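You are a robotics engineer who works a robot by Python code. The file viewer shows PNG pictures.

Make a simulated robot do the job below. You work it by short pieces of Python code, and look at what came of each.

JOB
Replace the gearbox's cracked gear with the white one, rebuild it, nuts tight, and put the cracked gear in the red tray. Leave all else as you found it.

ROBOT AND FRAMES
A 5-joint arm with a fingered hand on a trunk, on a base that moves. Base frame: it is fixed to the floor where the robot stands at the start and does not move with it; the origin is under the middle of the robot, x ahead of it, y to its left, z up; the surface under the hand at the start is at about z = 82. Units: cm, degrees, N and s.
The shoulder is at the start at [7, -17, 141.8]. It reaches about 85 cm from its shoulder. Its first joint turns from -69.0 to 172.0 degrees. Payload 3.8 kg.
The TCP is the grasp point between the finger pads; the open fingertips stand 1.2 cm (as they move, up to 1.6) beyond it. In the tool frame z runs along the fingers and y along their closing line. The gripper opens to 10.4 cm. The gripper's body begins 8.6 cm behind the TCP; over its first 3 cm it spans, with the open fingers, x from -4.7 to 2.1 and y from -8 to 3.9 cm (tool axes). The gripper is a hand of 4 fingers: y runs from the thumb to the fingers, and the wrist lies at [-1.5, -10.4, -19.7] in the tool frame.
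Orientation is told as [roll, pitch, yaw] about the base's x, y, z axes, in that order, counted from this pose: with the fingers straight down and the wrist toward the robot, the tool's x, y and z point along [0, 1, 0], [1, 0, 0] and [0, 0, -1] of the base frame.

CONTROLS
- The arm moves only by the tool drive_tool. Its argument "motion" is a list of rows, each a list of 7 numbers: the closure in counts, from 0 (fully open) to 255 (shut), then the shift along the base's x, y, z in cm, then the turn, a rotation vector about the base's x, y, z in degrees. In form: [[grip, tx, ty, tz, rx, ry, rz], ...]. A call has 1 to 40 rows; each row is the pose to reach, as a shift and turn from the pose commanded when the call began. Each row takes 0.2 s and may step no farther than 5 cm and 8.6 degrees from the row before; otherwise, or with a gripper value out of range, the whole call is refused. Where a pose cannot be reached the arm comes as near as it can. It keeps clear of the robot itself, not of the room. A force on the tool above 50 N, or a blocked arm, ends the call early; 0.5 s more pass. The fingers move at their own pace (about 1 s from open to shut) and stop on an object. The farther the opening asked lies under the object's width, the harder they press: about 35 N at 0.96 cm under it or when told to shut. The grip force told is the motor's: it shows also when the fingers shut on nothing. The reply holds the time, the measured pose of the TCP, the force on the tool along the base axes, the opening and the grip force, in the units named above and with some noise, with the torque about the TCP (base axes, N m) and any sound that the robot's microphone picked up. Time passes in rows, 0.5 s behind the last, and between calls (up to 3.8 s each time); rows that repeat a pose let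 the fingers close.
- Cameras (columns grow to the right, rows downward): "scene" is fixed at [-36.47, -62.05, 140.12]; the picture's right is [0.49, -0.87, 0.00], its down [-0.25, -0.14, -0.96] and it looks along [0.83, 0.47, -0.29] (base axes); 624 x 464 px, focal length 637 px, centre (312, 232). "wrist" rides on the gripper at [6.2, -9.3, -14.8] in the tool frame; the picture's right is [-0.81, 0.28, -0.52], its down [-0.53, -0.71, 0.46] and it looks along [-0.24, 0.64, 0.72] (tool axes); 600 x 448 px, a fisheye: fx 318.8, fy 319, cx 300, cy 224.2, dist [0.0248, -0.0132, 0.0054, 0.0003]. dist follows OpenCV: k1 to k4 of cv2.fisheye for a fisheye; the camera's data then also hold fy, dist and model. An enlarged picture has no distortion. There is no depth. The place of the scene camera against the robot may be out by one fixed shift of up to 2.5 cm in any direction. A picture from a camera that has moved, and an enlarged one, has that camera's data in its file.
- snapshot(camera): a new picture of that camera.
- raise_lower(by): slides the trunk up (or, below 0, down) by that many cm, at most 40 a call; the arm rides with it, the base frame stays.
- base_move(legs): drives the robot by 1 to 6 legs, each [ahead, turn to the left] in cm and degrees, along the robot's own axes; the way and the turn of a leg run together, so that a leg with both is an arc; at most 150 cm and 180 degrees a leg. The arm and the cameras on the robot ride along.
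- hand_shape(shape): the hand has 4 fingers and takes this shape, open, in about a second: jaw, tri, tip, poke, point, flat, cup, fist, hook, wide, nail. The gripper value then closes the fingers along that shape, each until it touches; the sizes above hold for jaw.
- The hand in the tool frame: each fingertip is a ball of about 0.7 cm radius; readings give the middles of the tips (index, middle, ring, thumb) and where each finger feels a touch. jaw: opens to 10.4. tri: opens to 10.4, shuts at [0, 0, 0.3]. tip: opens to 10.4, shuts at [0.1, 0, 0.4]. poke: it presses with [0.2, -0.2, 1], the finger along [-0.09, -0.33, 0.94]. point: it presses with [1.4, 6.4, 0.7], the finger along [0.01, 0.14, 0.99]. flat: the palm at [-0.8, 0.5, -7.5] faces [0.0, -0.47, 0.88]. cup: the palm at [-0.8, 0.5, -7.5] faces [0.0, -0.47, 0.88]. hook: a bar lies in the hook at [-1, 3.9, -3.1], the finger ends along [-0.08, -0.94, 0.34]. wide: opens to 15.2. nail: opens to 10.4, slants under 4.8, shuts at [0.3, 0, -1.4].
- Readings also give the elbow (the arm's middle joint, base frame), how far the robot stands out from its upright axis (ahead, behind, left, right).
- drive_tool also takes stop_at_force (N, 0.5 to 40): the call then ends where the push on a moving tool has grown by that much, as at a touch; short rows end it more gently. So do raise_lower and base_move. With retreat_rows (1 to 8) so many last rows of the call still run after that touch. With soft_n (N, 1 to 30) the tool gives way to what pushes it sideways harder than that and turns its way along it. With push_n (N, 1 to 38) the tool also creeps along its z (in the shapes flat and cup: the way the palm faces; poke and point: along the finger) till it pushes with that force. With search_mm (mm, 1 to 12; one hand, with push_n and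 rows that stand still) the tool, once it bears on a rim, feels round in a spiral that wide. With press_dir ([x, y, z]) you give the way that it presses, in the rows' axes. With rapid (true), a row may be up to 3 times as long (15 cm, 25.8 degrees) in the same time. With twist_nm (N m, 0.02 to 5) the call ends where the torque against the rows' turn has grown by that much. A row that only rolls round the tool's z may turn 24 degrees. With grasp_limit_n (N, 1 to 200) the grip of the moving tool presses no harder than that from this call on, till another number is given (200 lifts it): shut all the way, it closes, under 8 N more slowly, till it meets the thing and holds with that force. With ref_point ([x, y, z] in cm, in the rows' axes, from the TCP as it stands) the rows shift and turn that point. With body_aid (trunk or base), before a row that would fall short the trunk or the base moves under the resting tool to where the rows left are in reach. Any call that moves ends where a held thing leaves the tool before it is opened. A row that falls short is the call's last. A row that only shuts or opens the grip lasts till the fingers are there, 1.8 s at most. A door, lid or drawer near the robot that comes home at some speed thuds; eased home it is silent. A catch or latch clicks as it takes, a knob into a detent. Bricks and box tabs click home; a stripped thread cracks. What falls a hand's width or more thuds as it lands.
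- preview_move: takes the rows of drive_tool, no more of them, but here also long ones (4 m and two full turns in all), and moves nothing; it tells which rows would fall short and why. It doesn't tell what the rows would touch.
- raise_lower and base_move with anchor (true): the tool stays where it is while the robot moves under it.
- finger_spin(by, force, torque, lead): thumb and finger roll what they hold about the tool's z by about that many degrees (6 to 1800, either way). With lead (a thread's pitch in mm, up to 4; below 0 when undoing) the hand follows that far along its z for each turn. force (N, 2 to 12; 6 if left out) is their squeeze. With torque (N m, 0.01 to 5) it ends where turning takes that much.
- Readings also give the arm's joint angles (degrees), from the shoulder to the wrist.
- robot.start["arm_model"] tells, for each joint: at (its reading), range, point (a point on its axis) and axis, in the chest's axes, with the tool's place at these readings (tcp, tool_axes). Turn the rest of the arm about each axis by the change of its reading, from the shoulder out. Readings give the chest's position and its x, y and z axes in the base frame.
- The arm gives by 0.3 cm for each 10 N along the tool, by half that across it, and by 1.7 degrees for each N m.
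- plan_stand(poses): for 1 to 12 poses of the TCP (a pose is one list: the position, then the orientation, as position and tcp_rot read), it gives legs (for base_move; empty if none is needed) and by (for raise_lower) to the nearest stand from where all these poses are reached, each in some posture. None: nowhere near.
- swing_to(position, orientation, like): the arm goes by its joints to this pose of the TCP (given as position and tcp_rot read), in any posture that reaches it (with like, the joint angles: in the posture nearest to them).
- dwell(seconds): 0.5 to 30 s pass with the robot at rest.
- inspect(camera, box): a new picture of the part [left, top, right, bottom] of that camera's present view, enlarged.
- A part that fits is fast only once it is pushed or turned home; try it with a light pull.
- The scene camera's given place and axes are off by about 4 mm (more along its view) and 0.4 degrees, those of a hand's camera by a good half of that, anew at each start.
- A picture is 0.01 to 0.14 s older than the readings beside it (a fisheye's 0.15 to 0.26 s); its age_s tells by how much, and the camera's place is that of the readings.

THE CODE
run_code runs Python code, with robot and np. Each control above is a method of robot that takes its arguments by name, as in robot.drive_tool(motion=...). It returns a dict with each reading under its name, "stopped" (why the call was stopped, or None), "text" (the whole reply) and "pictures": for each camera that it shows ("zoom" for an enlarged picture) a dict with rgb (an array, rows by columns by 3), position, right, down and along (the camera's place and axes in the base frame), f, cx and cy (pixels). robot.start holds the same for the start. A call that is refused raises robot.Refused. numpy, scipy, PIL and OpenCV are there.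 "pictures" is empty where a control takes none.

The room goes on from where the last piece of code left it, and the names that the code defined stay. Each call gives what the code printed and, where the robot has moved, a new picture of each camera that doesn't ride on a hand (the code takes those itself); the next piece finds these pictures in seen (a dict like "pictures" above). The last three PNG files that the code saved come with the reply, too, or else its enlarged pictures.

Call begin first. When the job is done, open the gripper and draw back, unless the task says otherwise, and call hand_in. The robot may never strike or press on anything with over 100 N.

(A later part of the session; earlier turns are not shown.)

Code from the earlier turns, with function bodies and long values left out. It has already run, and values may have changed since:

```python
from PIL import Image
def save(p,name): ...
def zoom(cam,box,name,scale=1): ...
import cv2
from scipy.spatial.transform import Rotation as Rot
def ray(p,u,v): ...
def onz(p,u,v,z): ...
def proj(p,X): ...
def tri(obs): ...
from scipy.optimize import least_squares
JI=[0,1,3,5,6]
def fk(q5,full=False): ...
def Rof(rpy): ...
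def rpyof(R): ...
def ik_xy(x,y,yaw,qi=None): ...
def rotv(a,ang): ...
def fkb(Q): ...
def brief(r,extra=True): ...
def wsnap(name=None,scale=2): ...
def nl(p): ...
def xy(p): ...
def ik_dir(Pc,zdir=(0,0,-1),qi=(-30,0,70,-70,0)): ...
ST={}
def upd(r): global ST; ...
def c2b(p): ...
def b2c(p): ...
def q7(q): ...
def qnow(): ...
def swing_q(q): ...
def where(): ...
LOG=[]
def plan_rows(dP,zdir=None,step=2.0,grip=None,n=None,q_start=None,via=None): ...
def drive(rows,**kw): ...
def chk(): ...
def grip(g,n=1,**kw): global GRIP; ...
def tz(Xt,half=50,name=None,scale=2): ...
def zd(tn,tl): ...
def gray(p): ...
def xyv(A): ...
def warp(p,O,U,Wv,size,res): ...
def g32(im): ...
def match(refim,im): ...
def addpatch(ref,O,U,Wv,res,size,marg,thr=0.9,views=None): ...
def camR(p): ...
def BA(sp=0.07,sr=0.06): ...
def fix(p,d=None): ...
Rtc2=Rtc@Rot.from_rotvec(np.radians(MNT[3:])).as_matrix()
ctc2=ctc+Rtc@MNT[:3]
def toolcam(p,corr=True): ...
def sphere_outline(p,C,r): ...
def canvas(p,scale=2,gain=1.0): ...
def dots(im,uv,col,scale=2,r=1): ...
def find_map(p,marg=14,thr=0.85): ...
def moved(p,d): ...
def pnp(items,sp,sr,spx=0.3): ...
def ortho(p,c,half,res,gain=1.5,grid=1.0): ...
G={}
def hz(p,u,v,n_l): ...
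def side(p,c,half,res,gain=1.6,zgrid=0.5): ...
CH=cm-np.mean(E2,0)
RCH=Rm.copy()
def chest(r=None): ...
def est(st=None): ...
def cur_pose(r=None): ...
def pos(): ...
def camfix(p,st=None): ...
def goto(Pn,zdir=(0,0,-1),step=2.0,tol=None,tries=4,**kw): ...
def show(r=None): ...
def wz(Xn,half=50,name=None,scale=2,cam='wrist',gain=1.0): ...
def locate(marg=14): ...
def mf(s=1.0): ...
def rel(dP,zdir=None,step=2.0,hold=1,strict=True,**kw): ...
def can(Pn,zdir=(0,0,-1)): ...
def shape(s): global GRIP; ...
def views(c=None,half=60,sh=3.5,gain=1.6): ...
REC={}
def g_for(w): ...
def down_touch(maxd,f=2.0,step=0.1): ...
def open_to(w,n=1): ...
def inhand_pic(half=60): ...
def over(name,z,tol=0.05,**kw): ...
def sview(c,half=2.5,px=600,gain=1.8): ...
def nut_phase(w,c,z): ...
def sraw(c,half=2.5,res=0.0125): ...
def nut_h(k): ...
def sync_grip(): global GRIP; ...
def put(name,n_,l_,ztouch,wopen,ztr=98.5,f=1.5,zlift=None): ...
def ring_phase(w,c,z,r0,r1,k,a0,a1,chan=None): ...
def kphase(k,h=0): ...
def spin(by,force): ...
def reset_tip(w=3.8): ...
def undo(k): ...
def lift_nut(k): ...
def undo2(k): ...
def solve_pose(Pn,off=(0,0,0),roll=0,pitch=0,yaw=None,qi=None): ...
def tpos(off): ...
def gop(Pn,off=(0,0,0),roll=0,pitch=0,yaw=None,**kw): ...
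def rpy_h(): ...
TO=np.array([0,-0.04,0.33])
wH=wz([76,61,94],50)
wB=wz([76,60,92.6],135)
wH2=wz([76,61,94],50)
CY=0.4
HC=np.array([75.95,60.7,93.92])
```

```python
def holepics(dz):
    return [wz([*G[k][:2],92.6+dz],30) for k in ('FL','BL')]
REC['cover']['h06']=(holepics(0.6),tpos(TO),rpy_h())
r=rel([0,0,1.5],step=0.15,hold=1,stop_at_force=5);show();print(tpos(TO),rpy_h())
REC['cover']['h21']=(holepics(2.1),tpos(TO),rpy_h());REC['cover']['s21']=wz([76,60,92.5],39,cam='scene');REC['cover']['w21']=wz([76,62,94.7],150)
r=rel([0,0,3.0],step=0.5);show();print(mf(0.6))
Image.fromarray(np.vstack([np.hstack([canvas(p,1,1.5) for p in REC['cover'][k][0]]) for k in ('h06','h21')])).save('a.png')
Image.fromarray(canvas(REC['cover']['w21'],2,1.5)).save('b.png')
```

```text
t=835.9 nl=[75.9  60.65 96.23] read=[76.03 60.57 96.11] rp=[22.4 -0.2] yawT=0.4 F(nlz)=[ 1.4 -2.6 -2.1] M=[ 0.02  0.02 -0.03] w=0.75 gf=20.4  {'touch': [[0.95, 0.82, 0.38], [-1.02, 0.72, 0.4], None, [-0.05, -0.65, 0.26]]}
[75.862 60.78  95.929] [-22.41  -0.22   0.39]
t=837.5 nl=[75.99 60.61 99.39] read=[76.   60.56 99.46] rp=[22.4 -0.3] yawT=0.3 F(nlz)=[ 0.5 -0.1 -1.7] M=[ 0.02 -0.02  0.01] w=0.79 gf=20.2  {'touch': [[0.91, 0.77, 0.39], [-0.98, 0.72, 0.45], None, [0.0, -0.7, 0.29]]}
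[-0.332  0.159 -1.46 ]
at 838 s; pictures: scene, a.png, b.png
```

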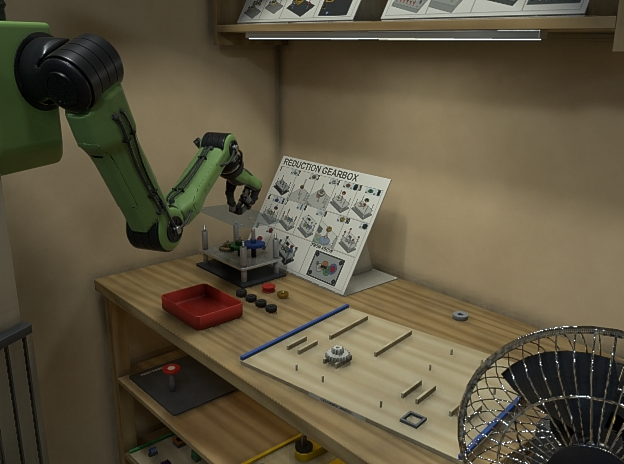

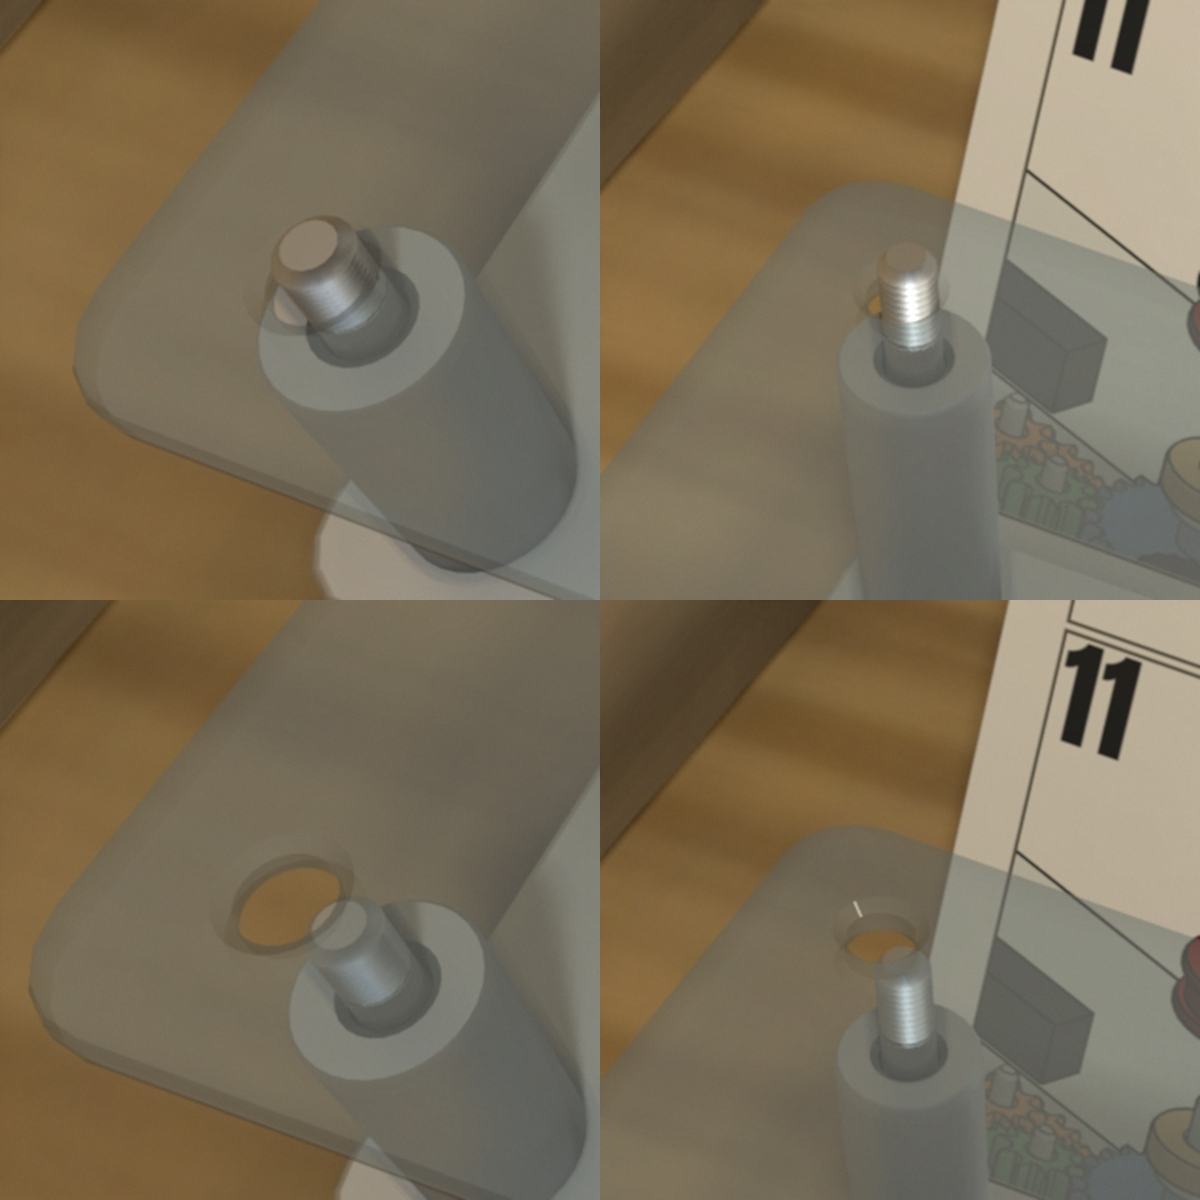

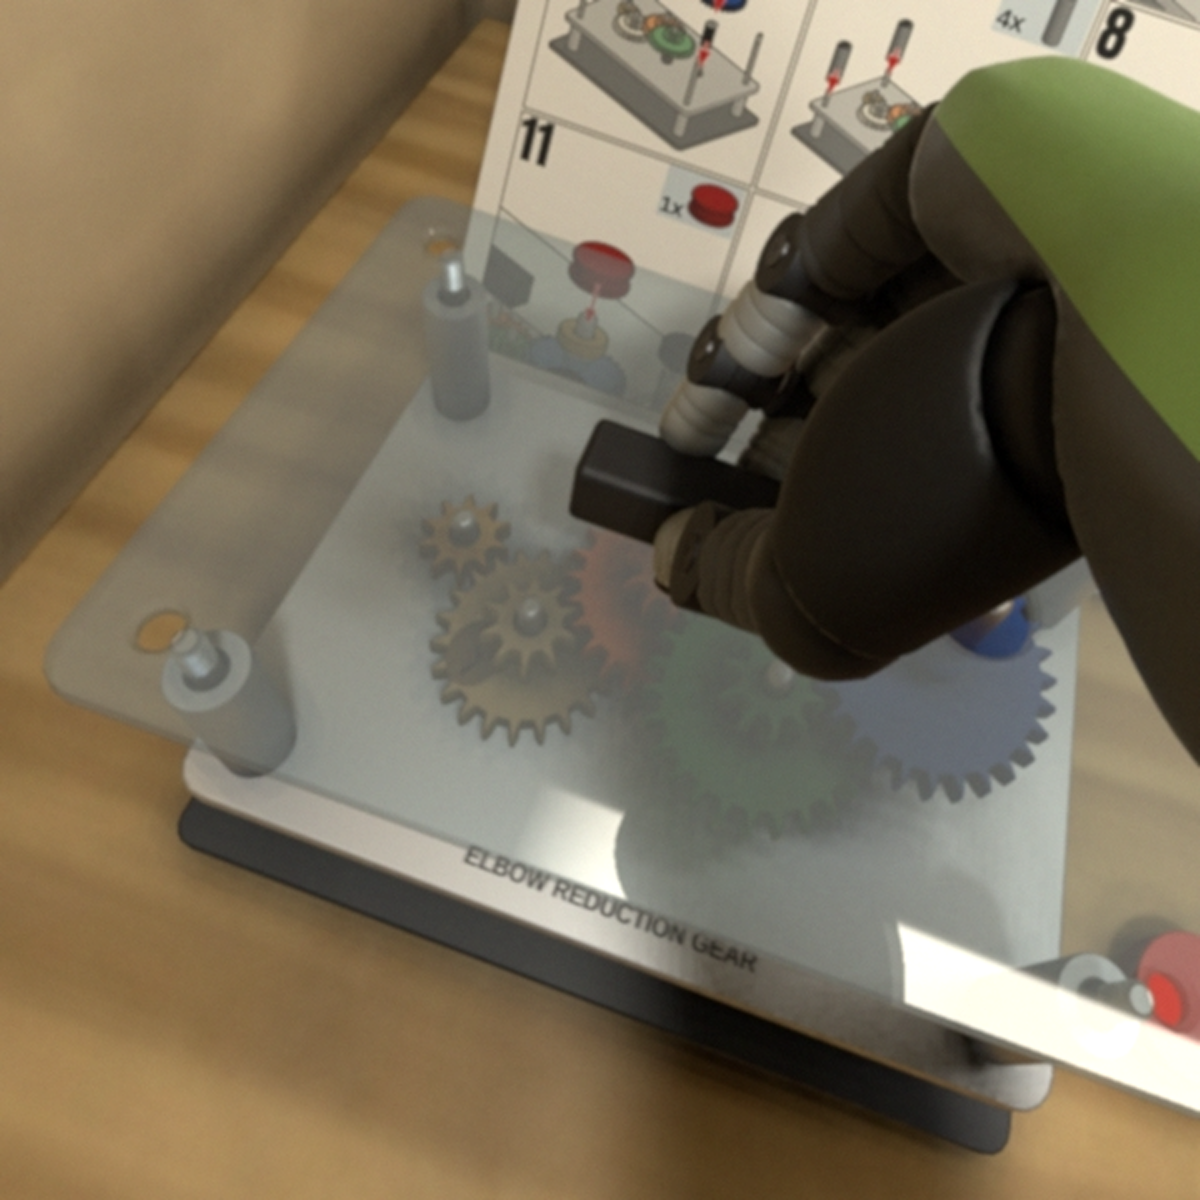

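```python
CH0,RCH0=CH.copy(),RCH.copy()
def ch_sample(r):
    return np.array(r['position'])-RCH@fk(np.array(r['joint angles'])[JI])[0]
S=np.array([ch_sample(r) for r in LOG[-150:]]);print('bias of reading-based chest',S.mean(0)-CH,S.std(0))
CHB=CH-S.mean(0)
def rebase():
    global CH,RCH,LOG0
    r=upd(robot.dwell(seconds=0.7));LOG0=len(LOG)
    ax=np.array(r['chest axes'],float).T;h=np.arctan2(ax[1,0]-ax[0,1],ax[0,0]+ax[1,1])
    RCH=Rot.from_rotvec([0,0,h]).as_matrix();CH=ch_sample(r)+CHB;LOG.append({k:v for k,v in r.items() if k!='pictures'})
    print('chest',nl(CH),'read',nl(r['chest position']),'headT',np.degrees(h)+19.45)
def refine():
    global CH
    S=np.array([ch_sample(r) for r in LOG[LOG0:]]);CH=S.mean(0)+CHB;print('chest',nl(CH),len(S),S.std(0))
print(nl(CH0),np.degrees(np.arctan2(RCH0[1,0],RCH0[0,0]))+19.45)
r=upd(robot.base_move(legs=[[0,-41.8]]));brief(r)
rebase();show();print(rpy_h(),tpos(TO))
```

```text
bias of reading-based chest [ 0.01  -0.004  0.013] [0.064 0.06  0.068]
[ 14.063  44.184 135.102] 27.532297389905736
time_s=841.0 position=[72.2, -9.35, 99.26] tcp_rot=[22.4, 0.0, -60.9] force=[-0.5, 0.6, -2.0] ft_torque=[-0.02, 0.0, 0.01] grip_width=0.78 gripper_force=19.5   {'touch': [[0.87, 0.69, 0.43], [-1.05, 0.78, 0.43], None, [-0.01, -0.71, 0.31]]}
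chest [ 13.969  44.176 134.993] read [ 14.022  44.17  135.11 ] headT -14.192393888794424
t=841.7 nl=[71.16 15.21 99.23] read=[71.17 15.21 99.24] rp=[22.4 -0. ] yawT=-41.5 F(nlz)=[ 0.7 -0.8 -1.7] M=[-0.01 -0.    0.01] w=0.88 gf=19.9  {'mean force': [0.23, 0.09, -1.38], 'touch': [[0.69, 0.63, 0.44], [-0.96, 0.56, 0.41], None, [-0.13, -0.81, 0.36]]}
[-22.35  -0.03 -41.54] [71.211 15.327 98.922]
at 842 s; pictures: scene
```

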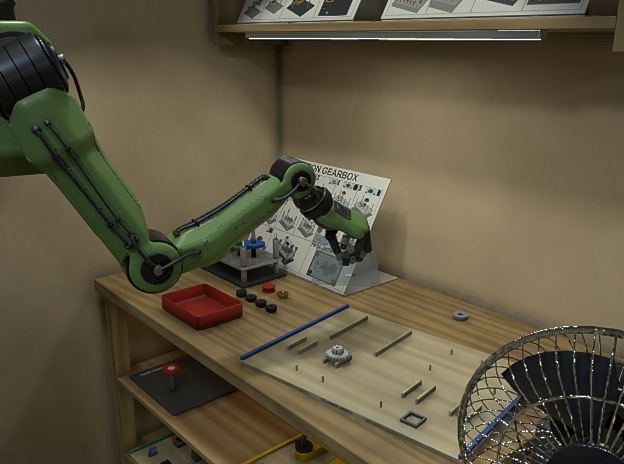

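```python
CR,CP=-22.38,-0.24
gop([76.8,12.5,97],TO,roll=CR,pitch=CP,step=1.2);gop([76.8,12.5,88.5],TO,roll=CR,pitch=CP,step=1.0,stop_at_force=3);refine();show();print(rpy_h(),tpos(TO))
w=wz([72,12,85],175);Image.fromarray(np.hstack([ortho(w,[72,12,83.8],15,0.04,1.2,2),ortho(w,[72,12,87.2],15,0.04,1.2,2)])).save('a.png')
wz([72,12,85],60,'b.png',cam='scene');
```

```text
chest [ 13.984  44.138 135.015] 3 [0.049 0.057 0.089]
t=847.2 nl=[76.82 12.38 88.8 ] read=[76.92 12.32 88.72] rp=[22.4 -0.4] yawT=-42.9 F(nlz)=[ 0.5  0.7 -1.8] M=[ 0.03  0.01 -0.01] w=0.89 gf=19.9  {'touch': [[0.66, 0.64, 0.27], [-0.96, 0.66, 0.35], None, [-0.04, -0.76, 0.35]]}
[-22.41  -0.36 -42.89] [76.879 12.5   88.498]
at 847 s; pictures: scene, a.png, b.png
```

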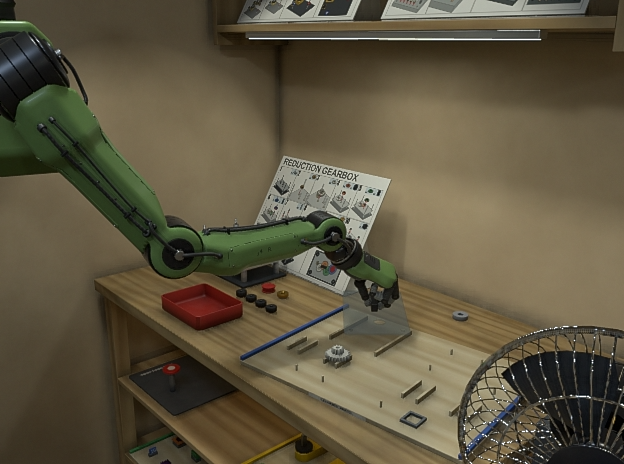

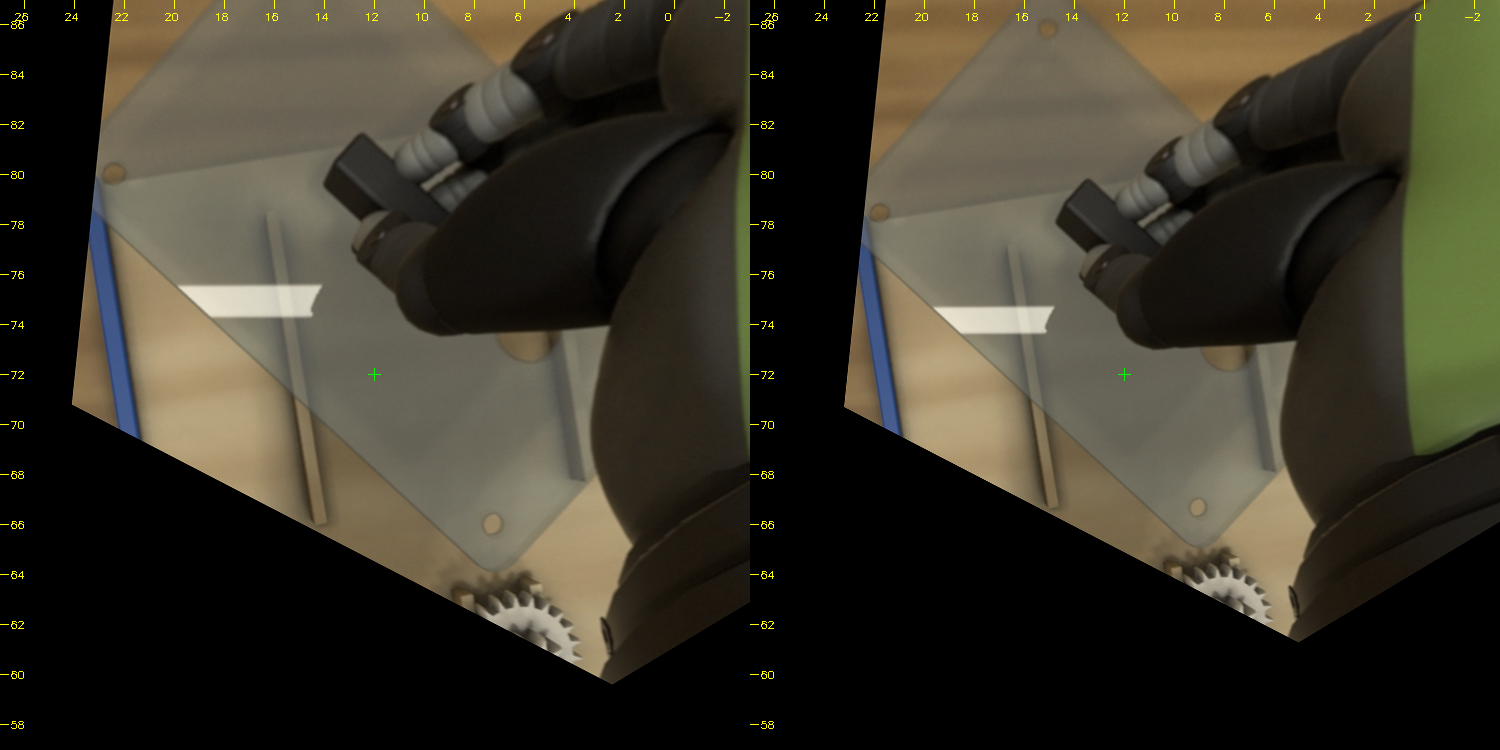

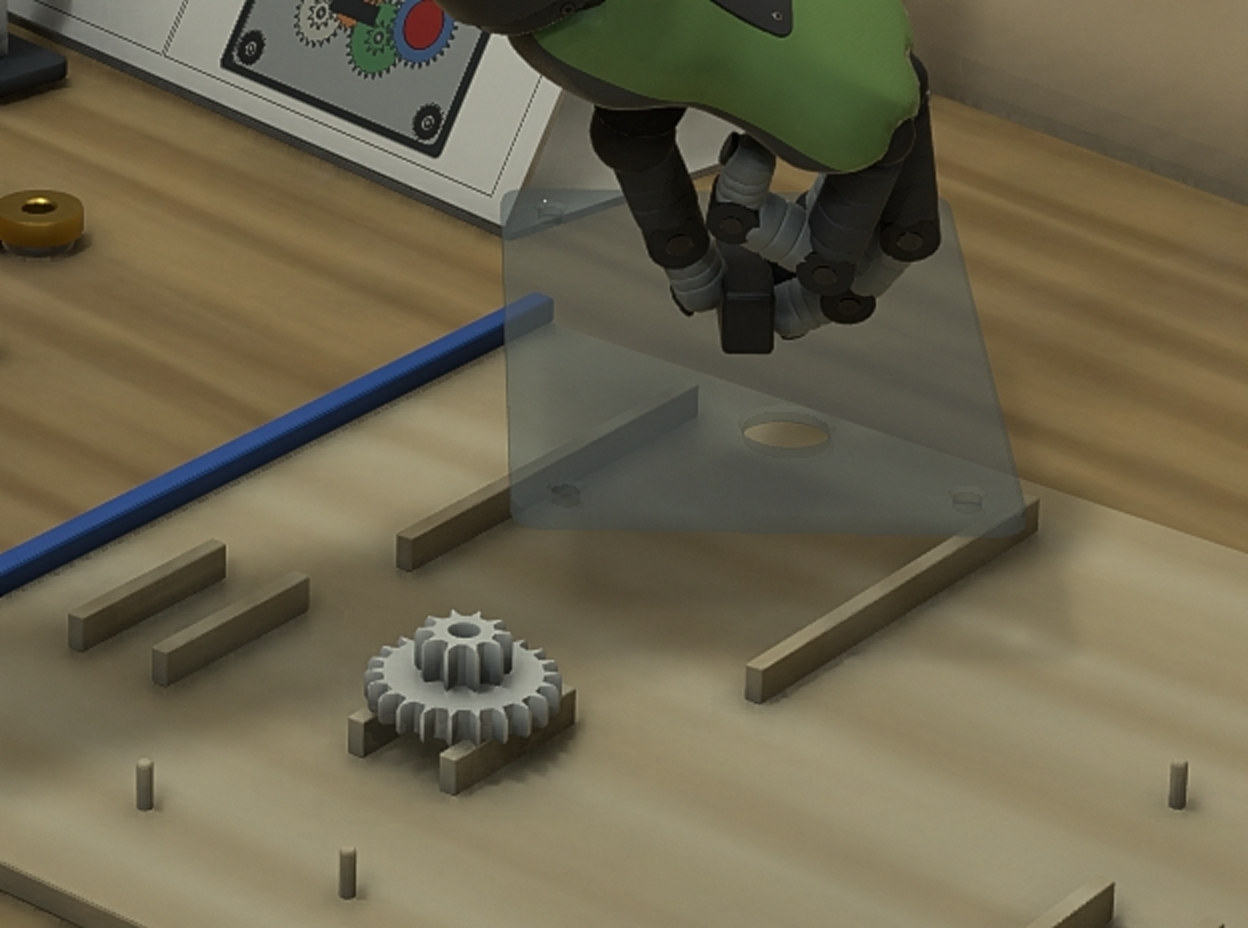

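```python
gop([75.9,12.3,86.3],TO,roll=CR,pitch=CP,step=0.5,stop_at_force=2.5);show();print(tpos(TO))
r=down_touch(1.5,2.2);show();print(tpos(TO),mf(0.8),rpy_h())
wz([72,12,85],50,'b.png',cam='scene');
```

```text
t=848.6 nl=[75.79 12.13 86.53] read=[75.84 12.12 86.66] rp=[22.3 -0.3] yawT=-43.4 F(nlz)=[-0.6 -0.8 -1.5] M=[ 0.04 -0.03 -0.02] w=0.89 gf=20.4  {'touch': [[0.71, 0.62, 0.26], [-0.99, 0.55, 0.36], None, [-0.14, -0.83, 0.31]]}
[75.847 12.246 86.225]
t=851.0 nl=[75.79 12.11 85.98] read=[75.89 12.09 86.03] rp=[22.3 -0.2] yawT=-43.4 F(nlz)=[-0.6 -0.5 -1.3] M=[-0.05  0.01  0.02] w=0.7 gf=20.0 STOP: stopped in row 9: the force on the tool changed by as much as was asked; the commanded pose now lies on the row's line, as far along as the tool got {'touch': [[0.7, 0.66, 0.27], [-0.77, 0.61, 0.44], None, [-0.03, -0.83, 0.34]], 'stopped in row 9': "the force on the tool changed by as much as was asked; the commanded pose now lies on the row's line, as far along as the tool got"}
[75.851 12.225 85.674] [-0.271 -0.043 -1.28 ] [-22.35  -0.29 -43.42]
at 852 s; pictures: scene, b.png
```

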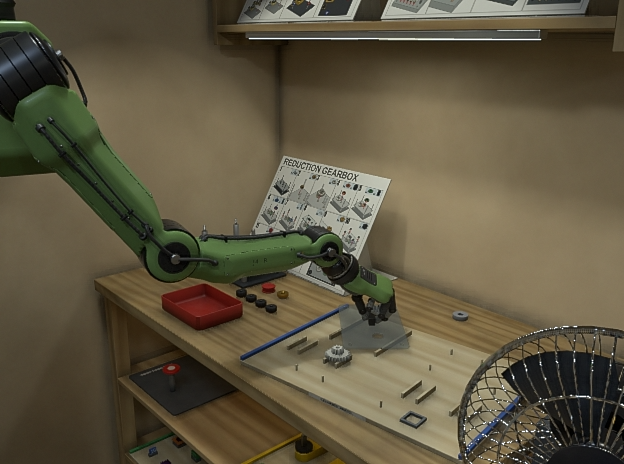

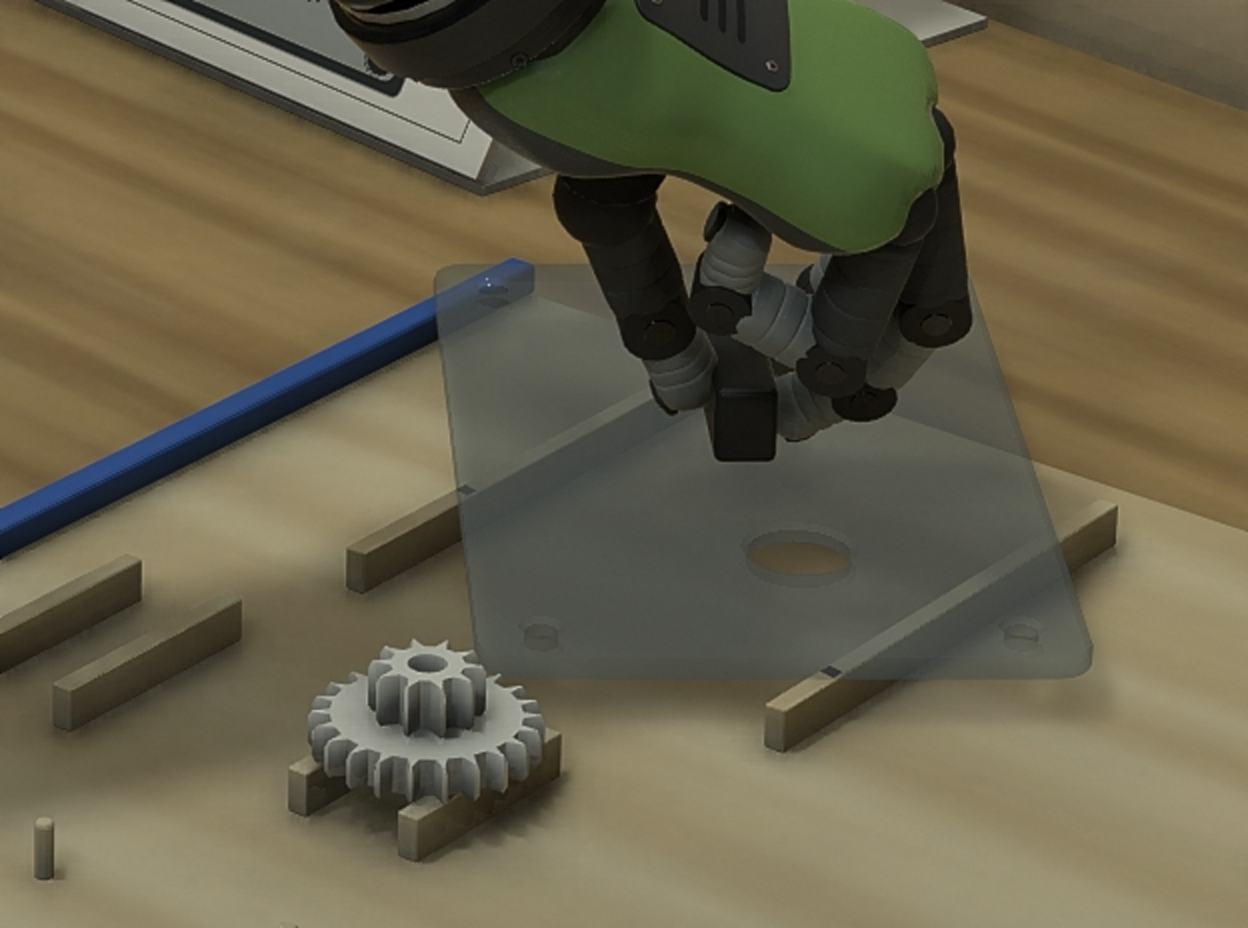

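```python
for i in range(4):
    rel([0,0,-0.07],hold=1);f=mf(0.8);print(f,tpos(TO))
    if f[2]>-0.3: break
REC['cover']['put']=dict(p=tpos(TO),rpy=rpy_h(),w=wz(tpos(TO),70),wide=wz(tpos(TO)+[0,2,-1.3],150))
open_to(3.0,2);show();REC['cover']['put']['open']=wz(tpos(TO),70)
rel([0,0,3],step=0.6);rel([0,0,5]);show()
goto([63,8,94]);shape('tip');open_to(3.8,2);goto([60.5,6,92],hold=2);refine();show()
w=wz([61,6,85],45);s=wz([61,6,85],39,cam='scene')
Image.fromarray(np.hstack([ortho(w,[61,6,85.8],3.5,0.01,1.2),side(s,np.array([61,6,85.]),3.5,7/700.001,1.2)])).save('a.png')
```

```text
[ 0.159 -0.209 -0.31 ] [75.834 12.231 85.664]
[0.268 0.052 1.61 ] [75.822 12.231 85.565]
t=856.0 nl=[75.84 12.09 85.88] read=[75.93 12.11 85.95] rp=[22.4 -0.4] yawT=-43.4 F(nlz)=[-0.  -0.8  1.4] M=[-0.05 -0.05  0.02] w=3.37 gf=0.0  {'mean force': [-0.29, -0.14, 1.47], 'touch': [None, [-1.31, 2.48, 1.19], None, None]}
t=858.5 nl=[75.75 12.11 93.86] read=[75.79 12.19 94.06] rp=[22.2  0.1] yawT=-43.8 F(nlz)=[-0.1  0.2  0.4] M=[0.01 0.01 0.02] w=3.11 gf=0.0  
chest [ 14.035  44.145 135.089] 13 [0.061 0.046 0.073]
t=864.6 nl=[60.57  5.98 91.98] read=[60.65  5.91 92.05] rp=[ 0.1 -0.2] yawT=-33.2 F(nlz)=[ 0.5 -0.2  0. ] M=[ 0.01  0.03 -0.01] w=4.1 gf=0.0  {'mean force': [0.08, -0.17, 0.34]}
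at 865 s; pictures: scene, a.png
```

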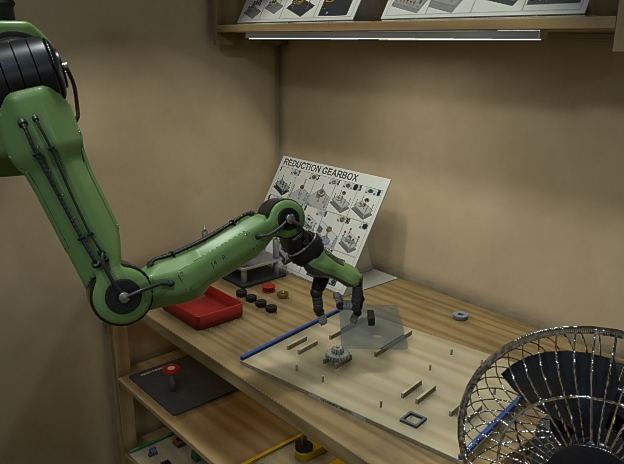

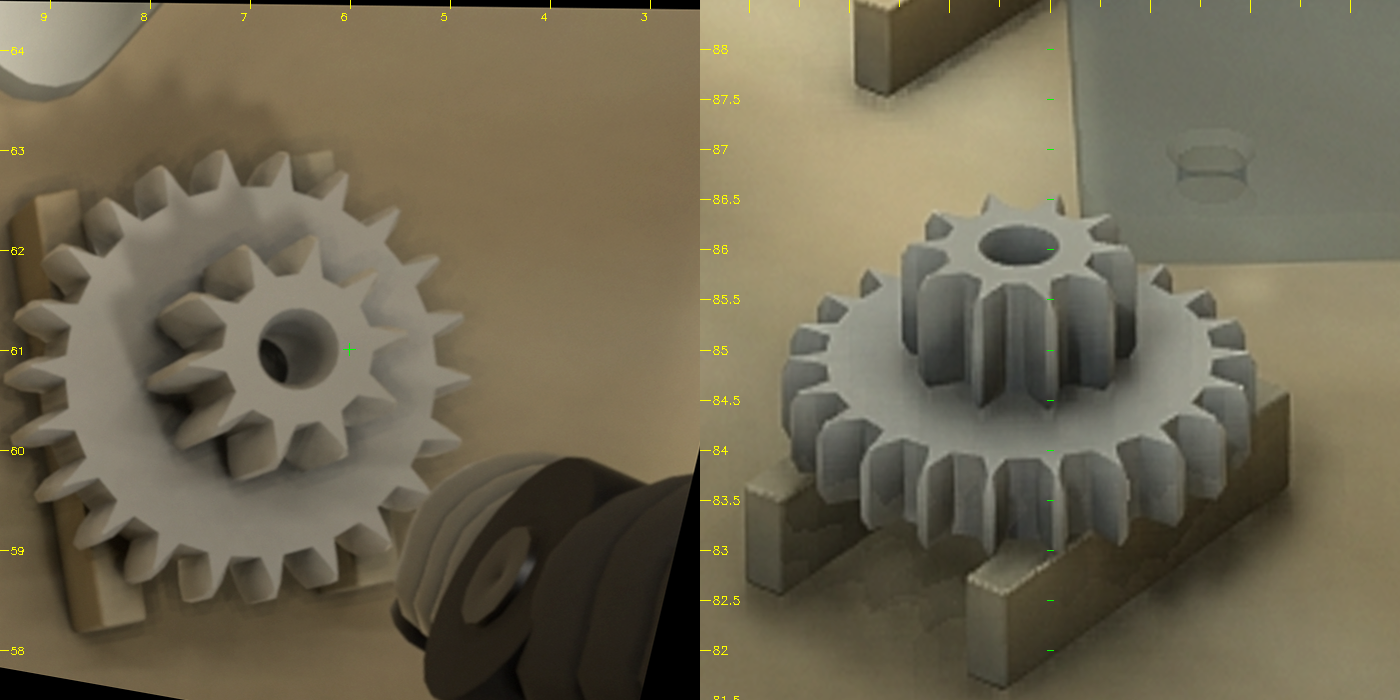

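```python
def o2p(p,c,half,res,i,j):
    size=int(2*half/res);X=np.array(c,float)+res*np.array([-(j-(size-1)/2),-(i-(size-1)/2),0]);return (p,*proj(p,xy(X))[0])
def s2p(p,c,half,res,i,j):
    o=nl(p['position']);d=np.array(c[:2])-o[:2];d/=np.linalg.norm(d);U=np.array([d[1],-d[0],0]);size=int(2*half/res)
    X=np.array(c,float)+res*((i-(size-1)/2)*U+(j-(size-1)/2)*np.array([0,0,-1]));return (p,*proj(p,xy(X))[0])
def fit_circle(pics,c0,r0,fixz=False,fixr=False,sign=0,arc=(0,360),span=(0.25,0.12,0.06),normal=None,verbose=False):
    """fit a horizontal circle (n,l,z,r) to edges; sign=+1: brighter outside"""
    x=np.r_[c0,r0].astype(float);a=np.radians(np.linspace(arc[0],arc[1],72,endpoint=False));ca,sa=np.cos(a),np.sin(a)
    e1,e2=np.array([1.,0,0]),np.array([0,1.,0])
    for sp in span:
        O=[];Dd=[]
        for p in pics:
            t=np.linspace(-sp,sp,41)
            X=x[:3]+(x[3]+t)[None,:,None]*(ca[:,None,None]*e1+sa[:,None,None]*e2)
            uv=proj(p,xyv(X.reshape(-1,3))).reshape(72,41,2)
            im=cv2.GaussianBlur(np.log(np.asarray(p['rgb']).astype(np.float32)+8),(0,0),1.0)
            v=cv2.remap(im,(uv[...,0]-.5).astype(np.float32),(uv[...,1]-.5).astype(np.float32),cv2.INTER_LINEAR)
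            g=np.gradient(v,axis=1);g=np.linalg.norm(g,axis=2) if sign==0 else sign*g.mean(2)
            k=g[:,1:-1].argmax(1)+1;m=g[np.arange(72),k];good=m>0.25*np.percentile(m,75)
            for i in np.where(good)[0]:
                o,d=ray(p,*uv[i,k[i]]);O.append(nl(o));Dd.append(nl(d))
        O=np.array(O);Dd=np.array(Dd);free=[0,1]+([] if fixz else [2])+([] if fixr else [3])
        def f(y):
            xx=x.copy();xx[free]=y;P=O+Dd*((xx[2]-O[:,2])/Dd[:,2])[:,None];return np.hypot(P[:,0]-xx[0],P[:,1]-xx[1])-xx[3]
        r=least_squares(f,x[free],loss='cauchy',f_scale=0.012);x[free]=r.x
    return x,np.median(np.abs(r.fun)),len(O)
X,e=tri([o2p(w,[61,6,85.8],3.5,0.01,298,348),s2p(s,[61,6,85.],3.5,7/700.001,319,246)]);print(nl(X),e)
print(fit_circle([w,s],nl(X),0.4,sign=1,span=(0.12,0.06,0.05)))
goto([54,2,93],zd(10,0),hold=2);w2=wz(nl(X),30)
print(fit_circle([w2],nl(X),0.4,fixz=True,sign=1,span=(0.2,0.1,0.05)),fit_circle([w],nl(X),0.4,fixz=True,sign=1,span=(0.2,0.1,0.05)))
x,e,n_=fit_circle([w,w2,s],nl(X),0.4,sign=1,span=(0.15,0.08,0.05));print(x,e,n_);WG=x[:3].copy()
Image.fromarray(np.hstack([ortho(w,WG,1.5,0.005,1.2),ortho(w2,WG,1.5,0.005,1.2),ortho(s,WG,1.5,0.005,1.2)])).save('a.png')
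```

```text
[61.032  6.51  85.824] [np.float64(0.025), np.float64(0.025)]
(array([61.016,  6.523, 85.832,  0.397]), np.float64(0.013828096713274923), 144)
(array([61.124,  6.549, 85.824,  0.402]), np.float64(0.002549674229337495), 72) (array([61.007,  6.524, 85.824,  0.399]), np.float64(0.003283416807311451), 72)
[61.125  6.544 85.801  0.402] 0.015598425488538847 199
at 866 s; pictures: scene, a.png
```

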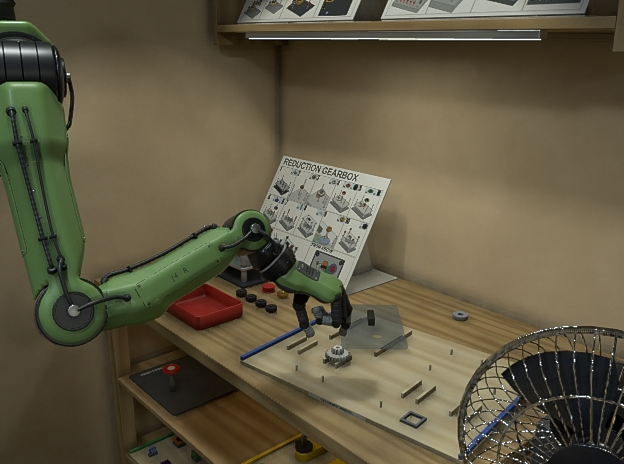

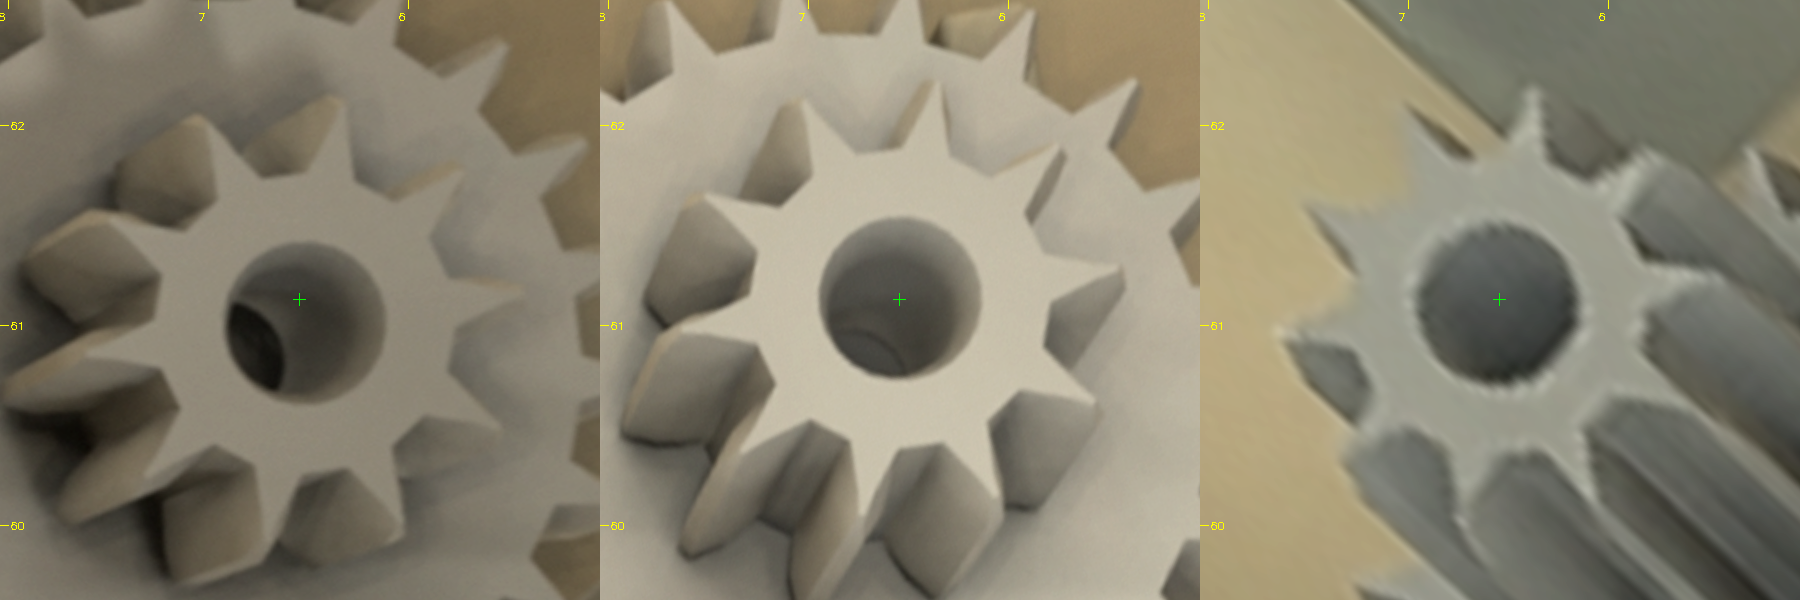

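```python
WG=np.array([61.07,6.53,85.82])
goto([60,6,90]);open_to(3.6,2);goto([WG[0],WG[1],87.6],tol=0.06)
goto([WG[0],WG[1],85.9],tol=0.05,step=0.3,stop_at_force=2.5);show()
def rel_bore(zabs,guess=None,r0=0.4,half=32,span=(0.25,0.1,0.05),sign=1):
    """bore centre (top at world height zabs) seen from the wrist; returns tool coords, world coords, picture"""
    g=pos() if guess is None else np.array(guess,float);g=np.array([g[0],g[1],zabs]);w=wz(g,half)
    T,R=est();Rc=R@Rtc2;w.update(position=T+R@ctc2)
    x,e,n_=fit_circle([w],g,r0,fixz=True,sign=sign,span=span)
    return R.T@(xy(x[:3])-T),x,round(e,4),w
t,x,e,w=rel_bore(85.82);print(t,x,e)
views(WG);
```

```text
t=873.8 nl=[61.04  6.56 85.86] read=[61.09  6.59 85.98] rp=[-0.1  0.1] yawT=-29.8 F(nlz)=[ 0.5  0.1 -0.2] M=[-0.02 -0.02  0.01] w=3.86 gf=0.0  
[-0.029  0.01   0.042] [61.035  6.533 85.82   0.405] 0.0022
at 874 s; pictures: scene, a.png
```

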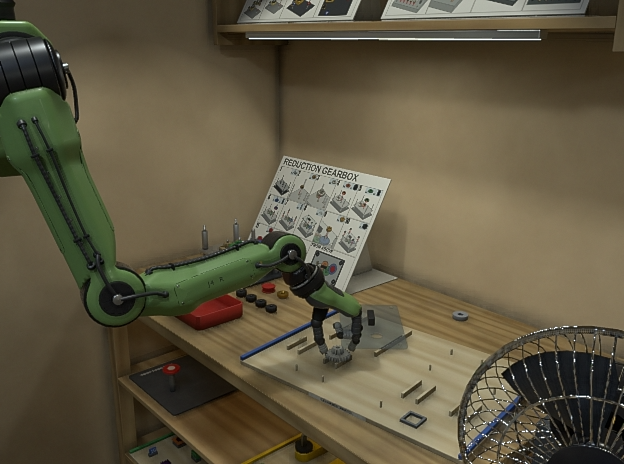

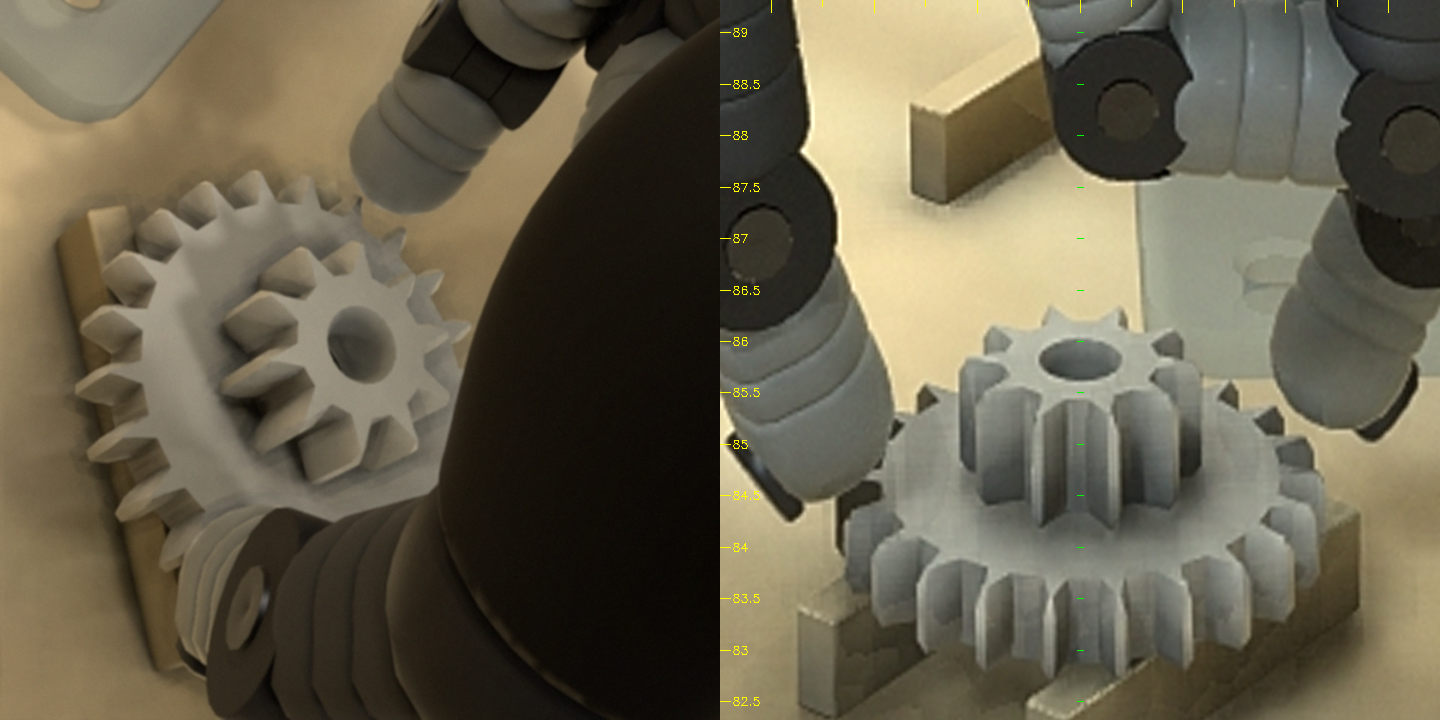

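```python
r=grip(255,1,grasp_limit_n=10);show();print(mf(0.6),ST['fingertips'])
t,x,e,w=rel_bore(85.82);print(t,x,e)
r=rel([0,0,1.2],step=0.2);show();print(mf(0.6))
t,x,e,w=rel_bore(pos()[2]-0.04);print(t,x,e)
views(pos());
```

```text
t=875.3 nl=[61.05  6.47 85.94] read=[61.07  6.57 85.99] rp=[-0.2 -0.1] yawT=-29.8 F(nlz)=[-0.2  0.2  1.3] M=[ 0.01 -0.03  0.02] w=1.86 gf=9.6  {'mean force': [-0.09, 0.25, 0.27], 'touch': [[0.04, 1.3, 0.52], None, None, [0.08, -1.14, 0.37]]}
[-0.127  0.21   0.77 ] [[0.0, 1.64, 0.36], [-0.8, -0.44, -5.34], [-2.45, -0.65, -6.21], [0.03, -1.55, 0.32]]
[0.021 0.108 0.123] [61.15   6.435 85.82   0.405] 0.0022
t=877.5 nl=[61.02  6.47 87.01] read=[61.02  6.54 86.92] rp=[-0.1 -0. ] yawT=-30.3 F(nlz)=[ 0.1  0.3 -0.1] M=[0.01 0.01 0.02] w=1.86 gf=10.0  {'touch': [[-0.02, 1.16, 0.44], None, None, [0.11, -1.05, 0.27]]}
[ 0.034 -0.158  0.08 ]
[0.053 0.066 0.04 ] [61.103  6.486 86.974  0.404] 0.0024
at 878 s; pictures: scene, a.png
```

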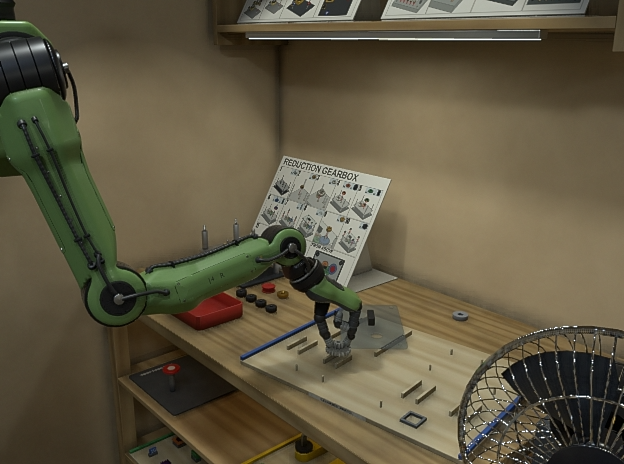

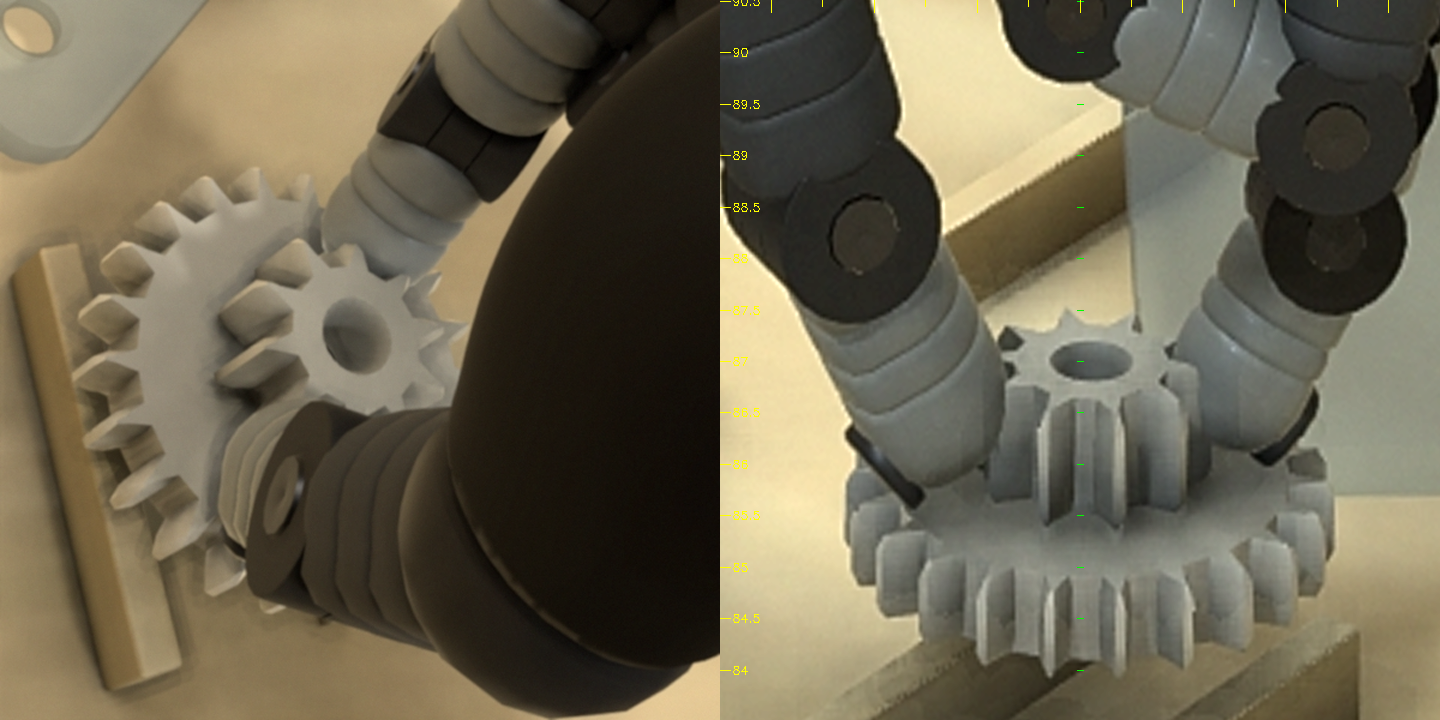

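```python
REC['white']={}
goto([62,7,99.5],step=1.5);show()
r=upd(robot.base_move(legs=[[0,41.7]]));brief(r);rebase();show()
def reloc(poses,**kw):
    global CH,RCH
    ds=[];cs_=[]
    for P in poses:
        gop(P,step=1.5,hold=2,**kw);o=locate(20);print(o)
        if o: ds.append(o[0])
    refine()
    return ds
def reloc2(poses,**kw):
    """chest shift and heading from the picture map"""
    global CH,RCH
    ds=[]
    for P in poses:
        gop(P,step=1.5,hold=2,**kw);z=wz([88,64,93],130);T,R=est();z.update(position=T+R@ctc2)
        ob=find_map(z,18);d,e=pnp([(z,ob)],0.5,0.08)
        zz=moved(z,d);Tt=zz['position']-camR(zz)@Rtc2.T@ctc2;ds.append(np.r_[Tt-T,d[3:]]);print(len(ob),round(e,3),ds[-1])
    m=np.mean(ds,0);CH=CH+m[:3];print('shift',m,'chest',nl(CH))
reloc2([[70,48,100],[72,50,101],[68,47,100],[71,45,100]])
show()
```

```text
t=880.5 nl=[62.04  7.04 99.67] read=[62.02  7.09 99.75] rp=[0.1 0.3] yawT=-32.7 F(nlz)=[ 0.   0.8 -0.2] M=[0.02 0.02 0.03] w=1.86 gf=10.2  {'touch': [[-0.02, 1.14, 0.4], None, None, [0.06, -1.1, 0.27]]}
time_s=883.2 position=[86.64, 21.17, 99.66] tcp_rot=[0.1, 0.1, -9.9] force=[-0.2, -0.3, 0.5] ft_torque=[-0.05, 0.0, -0.02] grip_width=1.87 gripper_force=9.9   {'touch': [[0.06, 1.23, 0.32], None, None, [-0.09, -1.08, 0.29]]}
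chest [ 14.013  44.166 135.073] read [ 13.991  44.169 135.09 ] headT 27.810217665421355
t=883.9 nl=[74.5  48.72 99.6 ] read=[74.51 48.72 99.61] rp=[0.1 0.1] yawT=9.5 F(nlz)=[0.9 0.  0.1] M=[ 0.03 -0.01 -0.01] w=1.9 gf=11.4  {'mean force': [-0.1, 0.04, -0.07], 'touch': [[0.01, 1.24, 0.38], None, None, [0.01, -1.07, 0.24]]}
77 0.067 [ 0.06  -0.012  0.125  0.041 -0.05   0.01 ]
72 0.053 [ 0.055  0.044  0.059  0.034  0.019 -0.002]
81 0.067 [-0.002 -0.01   0.004  0.019  0.055  0.021]
80 0.066 [ 0.022  0.057  0.028  0.072  0.037 -0.014]
shift [0.034 0.02  0.054 0.042 0.015 0.004] chest [ 14.039  44.196 135.127]
t=888.8 nl=[ 71.03  45.05 100.09] read=[71.01 44.99 99.93] rp=[-0. -0.] yawT=4.0 F(nlz)=[-0.   0.1 -0.5] M=[ 0.02 -0.02  0.  ] w=1.9 gf=9.8  {'mean force': [0.11, -0.38, -0.16], 'touch': [[-0.04, 1.25, 0.33], None, None, [0.01, -1.17, 0.37]]}
at 889 s; pictures: scene, 925_zoom.png, 927_zoom.png, 929_zoom.png
```

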